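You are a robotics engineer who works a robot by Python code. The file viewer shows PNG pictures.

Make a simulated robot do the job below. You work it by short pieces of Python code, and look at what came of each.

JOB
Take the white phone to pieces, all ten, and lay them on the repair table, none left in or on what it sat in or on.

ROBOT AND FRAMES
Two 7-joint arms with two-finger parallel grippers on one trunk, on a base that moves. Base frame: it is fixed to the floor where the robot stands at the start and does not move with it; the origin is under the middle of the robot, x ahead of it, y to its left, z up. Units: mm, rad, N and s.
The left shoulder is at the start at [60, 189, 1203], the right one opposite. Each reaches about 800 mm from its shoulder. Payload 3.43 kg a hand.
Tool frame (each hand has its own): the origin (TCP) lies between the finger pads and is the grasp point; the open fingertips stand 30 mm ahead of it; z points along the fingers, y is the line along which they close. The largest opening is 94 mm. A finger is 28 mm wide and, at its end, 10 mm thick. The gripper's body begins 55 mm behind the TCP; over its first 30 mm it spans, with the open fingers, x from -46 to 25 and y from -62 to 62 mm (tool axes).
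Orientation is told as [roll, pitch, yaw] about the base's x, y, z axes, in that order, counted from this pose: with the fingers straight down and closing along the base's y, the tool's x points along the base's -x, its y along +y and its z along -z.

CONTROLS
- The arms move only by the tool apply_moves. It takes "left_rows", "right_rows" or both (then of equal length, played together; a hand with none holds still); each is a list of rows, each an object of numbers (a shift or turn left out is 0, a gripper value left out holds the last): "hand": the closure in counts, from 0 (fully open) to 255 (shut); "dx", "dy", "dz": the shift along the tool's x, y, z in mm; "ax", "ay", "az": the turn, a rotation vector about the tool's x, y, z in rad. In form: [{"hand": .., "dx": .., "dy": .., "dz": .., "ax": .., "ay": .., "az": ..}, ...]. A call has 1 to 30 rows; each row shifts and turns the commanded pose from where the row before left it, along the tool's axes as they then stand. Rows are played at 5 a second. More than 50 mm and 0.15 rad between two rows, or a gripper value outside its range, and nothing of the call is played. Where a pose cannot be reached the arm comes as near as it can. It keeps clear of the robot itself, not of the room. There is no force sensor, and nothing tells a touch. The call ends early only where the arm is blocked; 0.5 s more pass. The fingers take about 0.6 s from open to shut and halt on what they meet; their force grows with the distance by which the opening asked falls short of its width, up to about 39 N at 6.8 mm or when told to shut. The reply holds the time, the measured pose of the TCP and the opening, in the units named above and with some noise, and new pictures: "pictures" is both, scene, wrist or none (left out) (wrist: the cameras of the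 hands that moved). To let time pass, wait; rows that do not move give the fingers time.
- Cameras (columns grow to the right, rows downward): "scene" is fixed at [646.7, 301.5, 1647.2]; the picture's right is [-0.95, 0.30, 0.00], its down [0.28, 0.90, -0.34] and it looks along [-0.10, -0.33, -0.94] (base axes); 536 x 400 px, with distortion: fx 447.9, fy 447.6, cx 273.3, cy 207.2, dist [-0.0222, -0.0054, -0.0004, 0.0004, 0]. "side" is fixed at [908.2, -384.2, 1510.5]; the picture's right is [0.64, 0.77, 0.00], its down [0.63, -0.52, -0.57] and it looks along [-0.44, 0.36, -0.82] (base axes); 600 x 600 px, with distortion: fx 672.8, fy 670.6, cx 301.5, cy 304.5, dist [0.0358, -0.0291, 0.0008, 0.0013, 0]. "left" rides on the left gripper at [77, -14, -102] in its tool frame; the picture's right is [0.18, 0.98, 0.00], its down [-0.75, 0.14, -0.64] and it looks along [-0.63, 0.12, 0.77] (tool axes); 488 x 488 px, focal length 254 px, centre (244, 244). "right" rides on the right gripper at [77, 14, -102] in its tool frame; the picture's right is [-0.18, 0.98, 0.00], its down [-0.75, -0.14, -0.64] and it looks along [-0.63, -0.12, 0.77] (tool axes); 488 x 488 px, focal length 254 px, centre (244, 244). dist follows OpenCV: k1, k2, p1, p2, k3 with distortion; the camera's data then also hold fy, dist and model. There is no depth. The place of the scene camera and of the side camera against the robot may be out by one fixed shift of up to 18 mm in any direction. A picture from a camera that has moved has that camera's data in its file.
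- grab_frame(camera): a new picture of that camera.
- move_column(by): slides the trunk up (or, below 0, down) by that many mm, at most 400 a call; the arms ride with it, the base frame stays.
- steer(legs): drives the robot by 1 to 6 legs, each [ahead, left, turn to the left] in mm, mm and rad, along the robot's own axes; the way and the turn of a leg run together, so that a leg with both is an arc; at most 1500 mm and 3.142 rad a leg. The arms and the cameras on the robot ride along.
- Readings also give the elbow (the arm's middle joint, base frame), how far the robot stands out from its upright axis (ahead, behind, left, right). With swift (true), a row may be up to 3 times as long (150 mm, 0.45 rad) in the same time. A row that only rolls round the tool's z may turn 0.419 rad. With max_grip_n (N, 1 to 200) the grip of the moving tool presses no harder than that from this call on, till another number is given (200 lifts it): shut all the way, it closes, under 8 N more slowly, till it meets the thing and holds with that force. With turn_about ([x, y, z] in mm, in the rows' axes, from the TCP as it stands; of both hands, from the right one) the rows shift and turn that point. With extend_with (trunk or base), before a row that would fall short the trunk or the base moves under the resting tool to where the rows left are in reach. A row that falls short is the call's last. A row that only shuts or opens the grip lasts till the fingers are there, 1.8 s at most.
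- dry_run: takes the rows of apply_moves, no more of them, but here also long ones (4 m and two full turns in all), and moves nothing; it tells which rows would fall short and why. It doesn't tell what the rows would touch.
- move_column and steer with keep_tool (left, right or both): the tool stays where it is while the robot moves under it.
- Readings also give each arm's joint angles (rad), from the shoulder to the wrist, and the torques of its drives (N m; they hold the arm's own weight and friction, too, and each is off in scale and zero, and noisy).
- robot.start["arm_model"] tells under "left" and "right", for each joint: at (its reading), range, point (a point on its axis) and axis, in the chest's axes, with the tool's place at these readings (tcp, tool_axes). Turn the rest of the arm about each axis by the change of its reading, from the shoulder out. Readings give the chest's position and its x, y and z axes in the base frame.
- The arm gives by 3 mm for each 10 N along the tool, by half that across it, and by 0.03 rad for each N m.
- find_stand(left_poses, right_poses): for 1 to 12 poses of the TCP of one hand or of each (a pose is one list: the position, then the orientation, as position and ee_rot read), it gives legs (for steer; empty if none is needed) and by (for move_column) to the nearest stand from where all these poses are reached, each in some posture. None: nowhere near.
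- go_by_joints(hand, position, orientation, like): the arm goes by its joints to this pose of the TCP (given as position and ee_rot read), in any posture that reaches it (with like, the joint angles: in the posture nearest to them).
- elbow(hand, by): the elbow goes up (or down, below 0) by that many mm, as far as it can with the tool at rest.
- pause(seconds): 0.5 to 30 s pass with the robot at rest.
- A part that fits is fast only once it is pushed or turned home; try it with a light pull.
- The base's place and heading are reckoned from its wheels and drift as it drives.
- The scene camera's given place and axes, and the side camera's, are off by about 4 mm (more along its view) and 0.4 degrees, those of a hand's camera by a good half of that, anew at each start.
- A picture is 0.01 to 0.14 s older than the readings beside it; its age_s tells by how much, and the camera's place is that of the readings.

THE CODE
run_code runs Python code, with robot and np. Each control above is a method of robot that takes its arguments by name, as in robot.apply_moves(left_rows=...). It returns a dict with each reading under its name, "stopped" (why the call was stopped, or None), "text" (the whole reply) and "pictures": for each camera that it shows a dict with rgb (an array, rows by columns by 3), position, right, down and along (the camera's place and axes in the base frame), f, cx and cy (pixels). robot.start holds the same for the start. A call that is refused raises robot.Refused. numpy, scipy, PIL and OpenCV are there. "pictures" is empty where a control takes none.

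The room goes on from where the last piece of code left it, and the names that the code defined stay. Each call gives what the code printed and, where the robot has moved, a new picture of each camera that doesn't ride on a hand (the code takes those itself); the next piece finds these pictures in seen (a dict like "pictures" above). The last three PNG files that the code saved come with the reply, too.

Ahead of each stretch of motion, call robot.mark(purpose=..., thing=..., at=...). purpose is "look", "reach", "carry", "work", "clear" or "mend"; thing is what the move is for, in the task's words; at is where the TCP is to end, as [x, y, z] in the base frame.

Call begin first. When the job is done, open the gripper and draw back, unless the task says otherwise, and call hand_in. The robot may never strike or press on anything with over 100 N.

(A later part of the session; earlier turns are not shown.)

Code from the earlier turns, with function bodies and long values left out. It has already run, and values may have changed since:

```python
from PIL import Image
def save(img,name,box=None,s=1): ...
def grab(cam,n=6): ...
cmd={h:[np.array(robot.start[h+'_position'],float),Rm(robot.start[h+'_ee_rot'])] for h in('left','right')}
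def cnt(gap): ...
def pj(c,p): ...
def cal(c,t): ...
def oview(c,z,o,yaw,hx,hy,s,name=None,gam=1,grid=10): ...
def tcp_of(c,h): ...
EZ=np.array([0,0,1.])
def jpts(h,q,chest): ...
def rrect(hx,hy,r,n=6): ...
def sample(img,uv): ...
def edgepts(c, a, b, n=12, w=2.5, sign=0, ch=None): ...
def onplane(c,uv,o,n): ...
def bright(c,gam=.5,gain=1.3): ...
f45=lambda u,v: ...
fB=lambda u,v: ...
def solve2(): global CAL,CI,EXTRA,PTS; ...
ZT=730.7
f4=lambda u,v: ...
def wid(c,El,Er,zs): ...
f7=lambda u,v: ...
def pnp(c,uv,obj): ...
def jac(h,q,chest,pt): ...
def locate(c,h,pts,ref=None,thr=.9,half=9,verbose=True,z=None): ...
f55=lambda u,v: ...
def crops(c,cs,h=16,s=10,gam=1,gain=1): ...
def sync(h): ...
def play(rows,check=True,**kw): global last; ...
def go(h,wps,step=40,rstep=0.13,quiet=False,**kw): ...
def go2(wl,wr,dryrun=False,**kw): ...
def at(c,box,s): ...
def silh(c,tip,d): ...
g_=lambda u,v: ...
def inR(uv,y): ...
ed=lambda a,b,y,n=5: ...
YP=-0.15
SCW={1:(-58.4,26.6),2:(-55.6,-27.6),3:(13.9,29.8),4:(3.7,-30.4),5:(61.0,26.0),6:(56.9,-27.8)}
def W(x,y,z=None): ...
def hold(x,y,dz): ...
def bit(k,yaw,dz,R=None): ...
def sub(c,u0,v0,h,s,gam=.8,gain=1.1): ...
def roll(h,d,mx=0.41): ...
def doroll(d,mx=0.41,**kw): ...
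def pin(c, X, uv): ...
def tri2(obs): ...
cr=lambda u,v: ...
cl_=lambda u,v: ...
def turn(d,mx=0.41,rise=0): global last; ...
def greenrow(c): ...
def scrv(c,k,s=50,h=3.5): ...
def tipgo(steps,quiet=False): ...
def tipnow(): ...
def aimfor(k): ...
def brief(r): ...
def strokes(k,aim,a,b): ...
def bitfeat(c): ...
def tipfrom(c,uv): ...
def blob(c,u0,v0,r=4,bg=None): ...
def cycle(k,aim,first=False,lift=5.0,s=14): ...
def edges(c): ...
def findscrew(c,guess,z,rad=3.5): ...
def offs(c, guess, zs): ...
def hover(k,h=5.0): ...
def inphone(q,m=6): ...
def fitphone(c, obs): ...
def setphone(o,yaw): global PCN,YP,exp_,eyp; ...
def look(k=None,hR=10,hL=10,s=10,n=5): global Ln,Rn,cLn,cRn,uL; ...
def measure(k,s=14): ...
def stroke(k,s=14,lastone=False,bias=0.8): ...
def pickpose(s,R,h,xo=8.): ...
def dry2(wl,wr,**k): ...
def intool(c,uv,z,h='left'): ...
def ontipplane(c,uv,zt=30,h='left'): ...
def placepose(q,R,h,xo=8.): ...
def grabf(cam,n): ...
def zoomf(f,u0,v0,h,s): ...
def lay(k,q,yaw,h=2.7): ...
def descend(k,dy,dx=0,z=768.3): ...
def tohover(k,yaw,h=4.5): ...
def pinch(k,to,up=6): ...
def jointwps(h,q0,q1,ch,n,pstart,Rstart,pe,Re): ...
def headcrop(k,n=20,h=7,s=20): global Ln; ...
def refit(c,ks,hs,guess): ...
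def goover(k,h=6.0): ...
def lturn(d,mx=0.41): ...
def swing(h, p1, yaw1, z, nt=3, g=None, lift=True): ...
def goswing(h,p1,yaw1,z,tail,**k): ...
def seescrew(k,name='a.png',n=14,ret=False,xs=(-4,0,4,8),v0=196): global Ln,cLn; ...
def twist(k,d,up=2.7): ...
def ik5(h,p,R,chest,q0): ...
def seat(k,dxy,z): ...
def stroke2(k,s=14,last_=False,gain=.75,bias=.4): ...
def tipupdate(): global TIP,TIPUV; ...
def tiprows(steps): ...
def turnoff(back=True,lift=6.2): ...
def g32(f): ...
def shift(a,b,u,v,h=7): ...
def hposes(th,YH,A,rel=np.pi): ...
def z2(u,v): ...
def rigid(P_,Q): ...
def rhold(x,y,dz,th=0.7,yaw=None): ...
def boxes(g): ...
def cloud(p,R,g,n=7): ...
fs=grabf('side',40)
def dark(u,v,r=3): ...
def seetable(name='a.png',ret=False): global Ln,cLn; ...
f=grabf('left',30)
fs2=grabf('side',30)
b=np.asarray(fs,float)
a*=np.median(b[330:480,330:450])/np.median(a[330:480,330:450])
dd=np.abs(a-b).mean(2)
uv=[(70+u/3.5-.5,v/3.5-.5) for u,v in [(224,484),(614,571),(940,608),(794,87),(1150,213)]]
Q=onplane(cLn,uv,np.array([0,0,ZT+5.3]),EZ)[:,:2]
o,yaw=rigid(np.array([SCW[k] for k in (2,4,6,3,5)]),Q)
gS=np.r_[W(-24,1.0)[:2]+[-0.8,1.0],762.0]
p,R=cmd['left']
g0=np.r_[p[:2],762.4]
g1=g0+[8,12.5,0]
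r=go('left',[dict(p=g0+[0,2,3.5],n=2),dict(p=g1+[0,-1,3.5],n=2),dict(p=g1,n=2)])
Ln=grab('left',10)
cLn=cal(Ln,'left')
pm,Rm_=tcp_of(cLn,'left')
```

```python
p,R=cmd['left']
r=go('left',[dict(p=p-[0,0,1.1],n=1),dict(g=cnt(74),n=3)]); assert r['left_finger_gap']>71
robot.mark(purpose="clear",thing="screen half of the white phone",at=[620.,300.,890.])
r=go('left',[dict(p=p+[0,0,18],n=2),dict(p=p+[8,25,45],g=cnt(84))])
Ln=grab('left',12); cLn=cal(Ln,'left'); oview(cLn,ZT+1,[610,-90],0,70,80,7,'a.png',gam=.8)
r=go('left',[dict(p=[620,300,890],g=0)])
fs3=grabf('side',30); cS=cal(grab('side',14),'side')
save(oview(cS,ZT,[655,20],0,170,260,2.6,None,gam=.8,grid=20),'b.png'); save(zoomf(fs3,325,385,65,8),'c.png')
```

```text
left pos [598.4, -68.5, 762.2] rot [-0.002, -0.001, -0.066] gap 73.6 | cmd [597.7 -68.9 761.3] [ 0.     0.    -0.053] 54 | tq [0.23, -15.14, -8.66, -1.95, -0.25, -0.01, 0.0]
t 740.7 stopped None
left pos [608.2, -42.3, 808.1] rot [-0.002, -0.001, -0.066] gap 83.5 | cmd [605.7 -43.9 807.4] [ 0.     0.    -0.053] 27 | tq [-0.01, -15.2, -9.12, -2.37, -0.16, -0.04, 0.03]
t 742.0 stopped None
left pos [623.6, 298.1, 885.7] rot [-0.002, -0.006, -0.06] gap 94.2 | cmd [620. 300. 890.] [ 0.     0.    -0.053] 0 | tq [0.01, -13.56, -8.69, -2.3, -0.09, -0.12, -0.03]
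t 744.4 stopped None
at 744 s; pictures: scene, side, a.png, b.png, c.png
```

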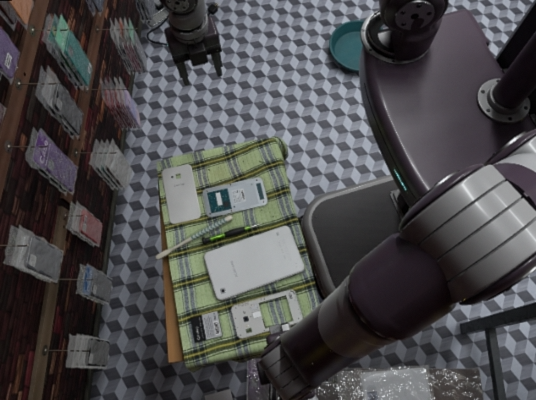

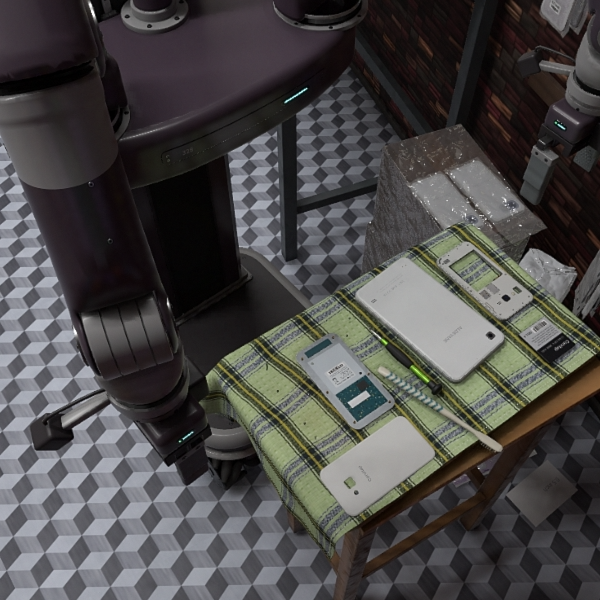

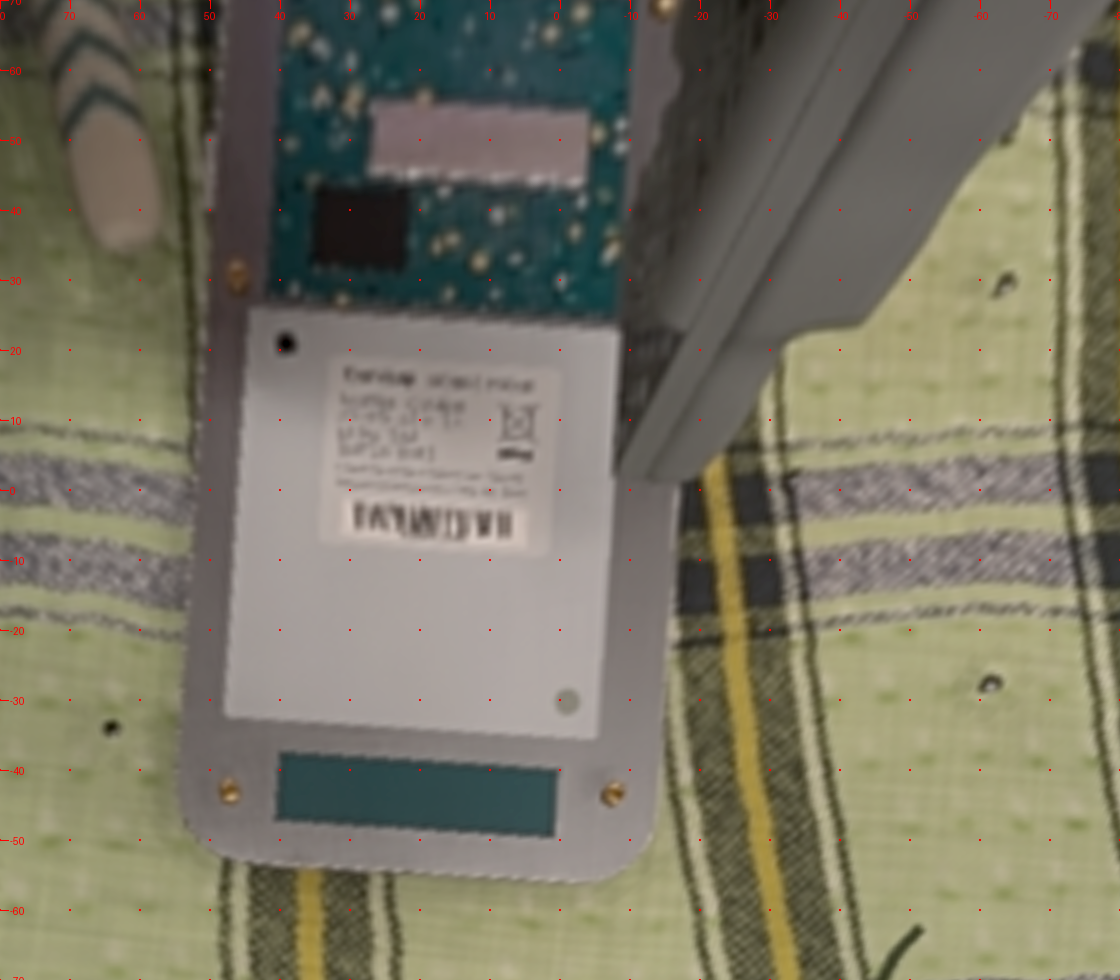

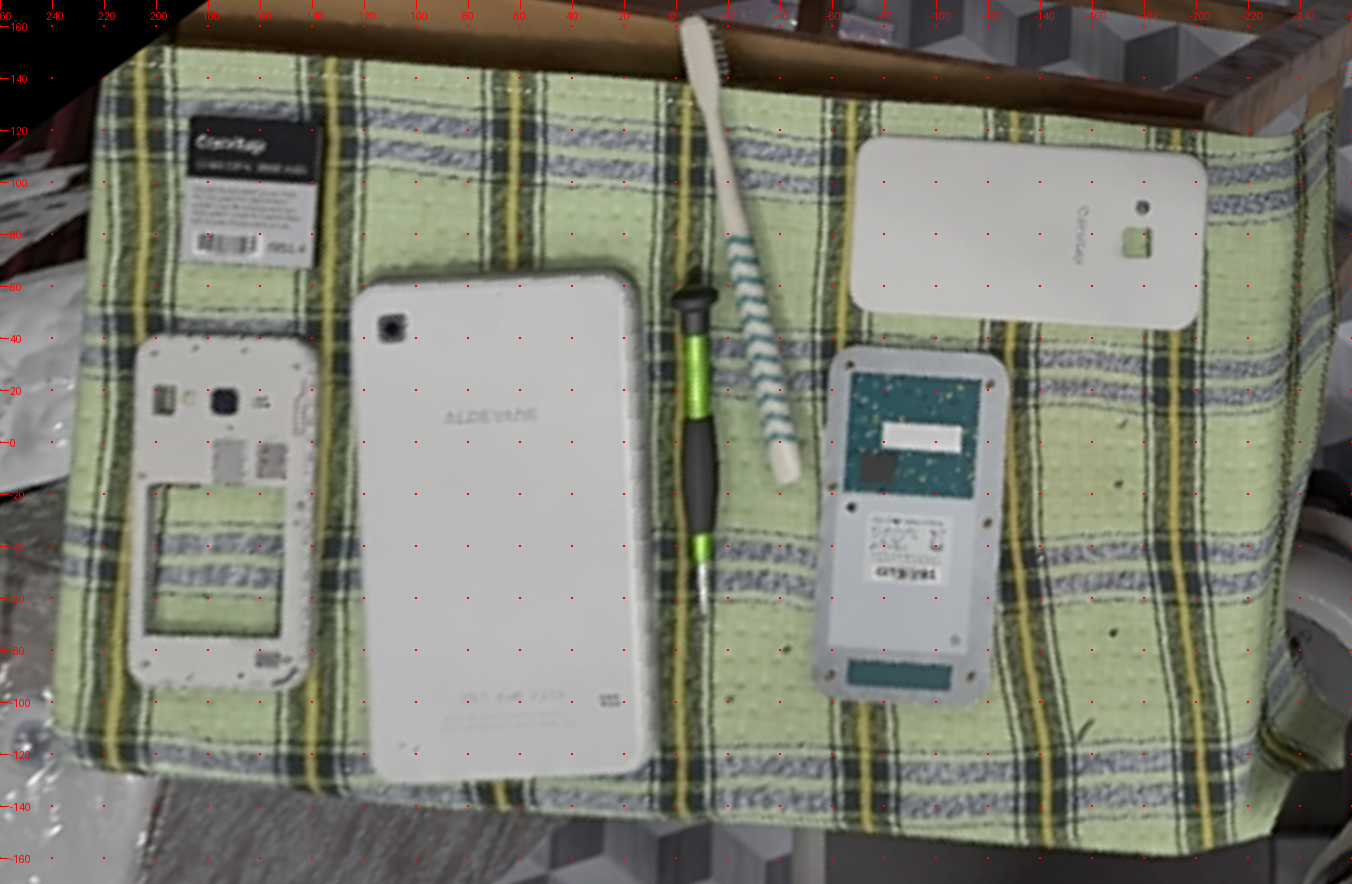

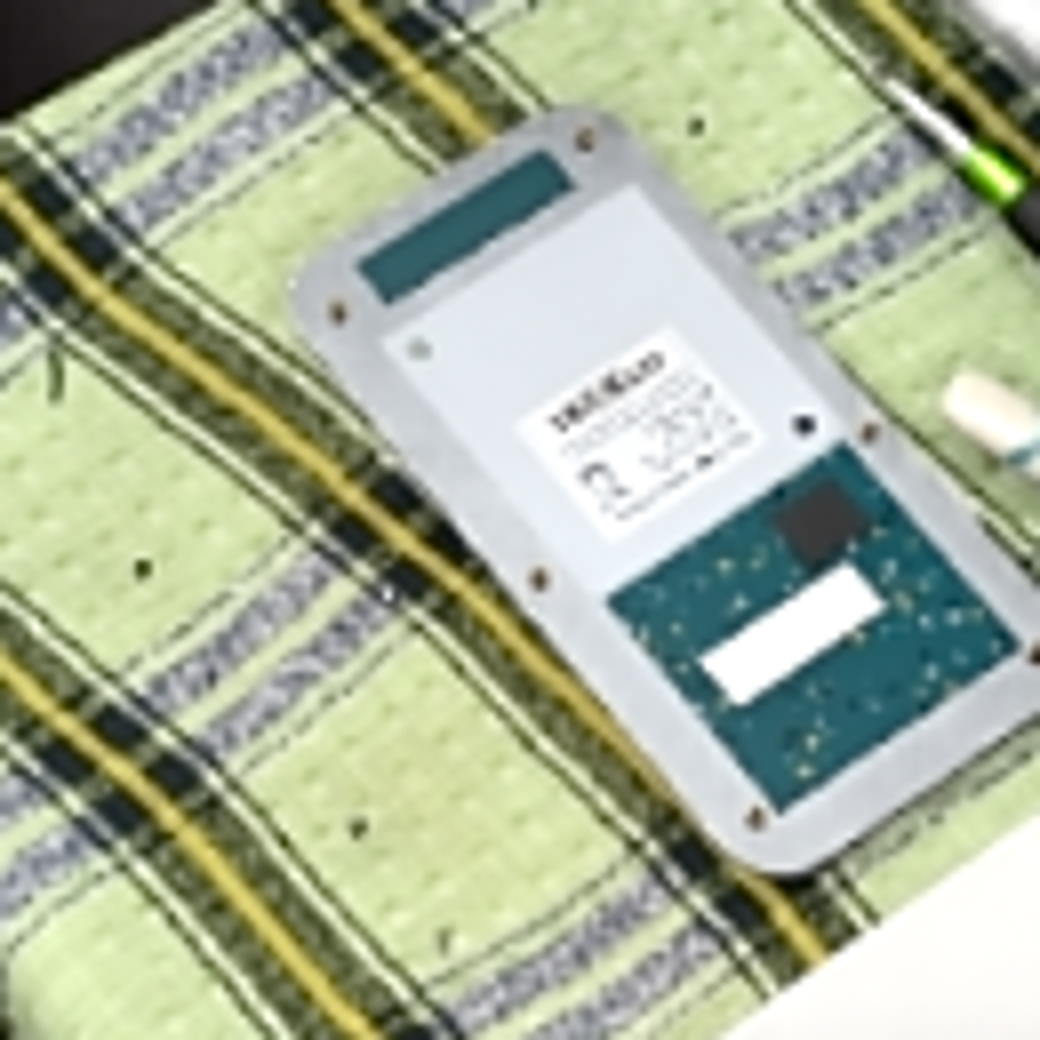

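```python
q=np.array([612.,-122,ZT+1]); u=pj(cLn,q)[0].round().astype(int); a=zoomf(Ln['rgb'].astype(np.float32),*u,14,17)
Rn=grab('right',4); cRn=cal(Rn,'right'); u=pj(cRn,q)[0].round().astype(int); b=zoomf(grabf('right',40),*u,14,17)
u=pj(cS,q)[0].round().astype(int); c=zoomf(grabf('side',40),*u,14,17)
save(np.hstack([a,b,c]),'a.png')
```

```text
at 744 s; pictures: a.png
```

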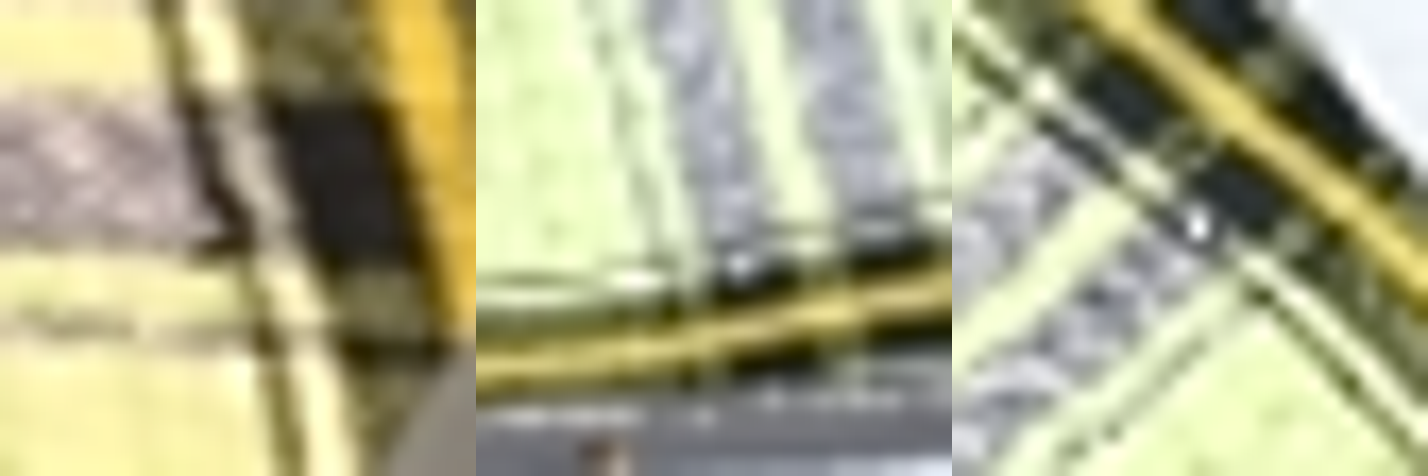

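Request:
hand_in()

```text
Handed in.
```

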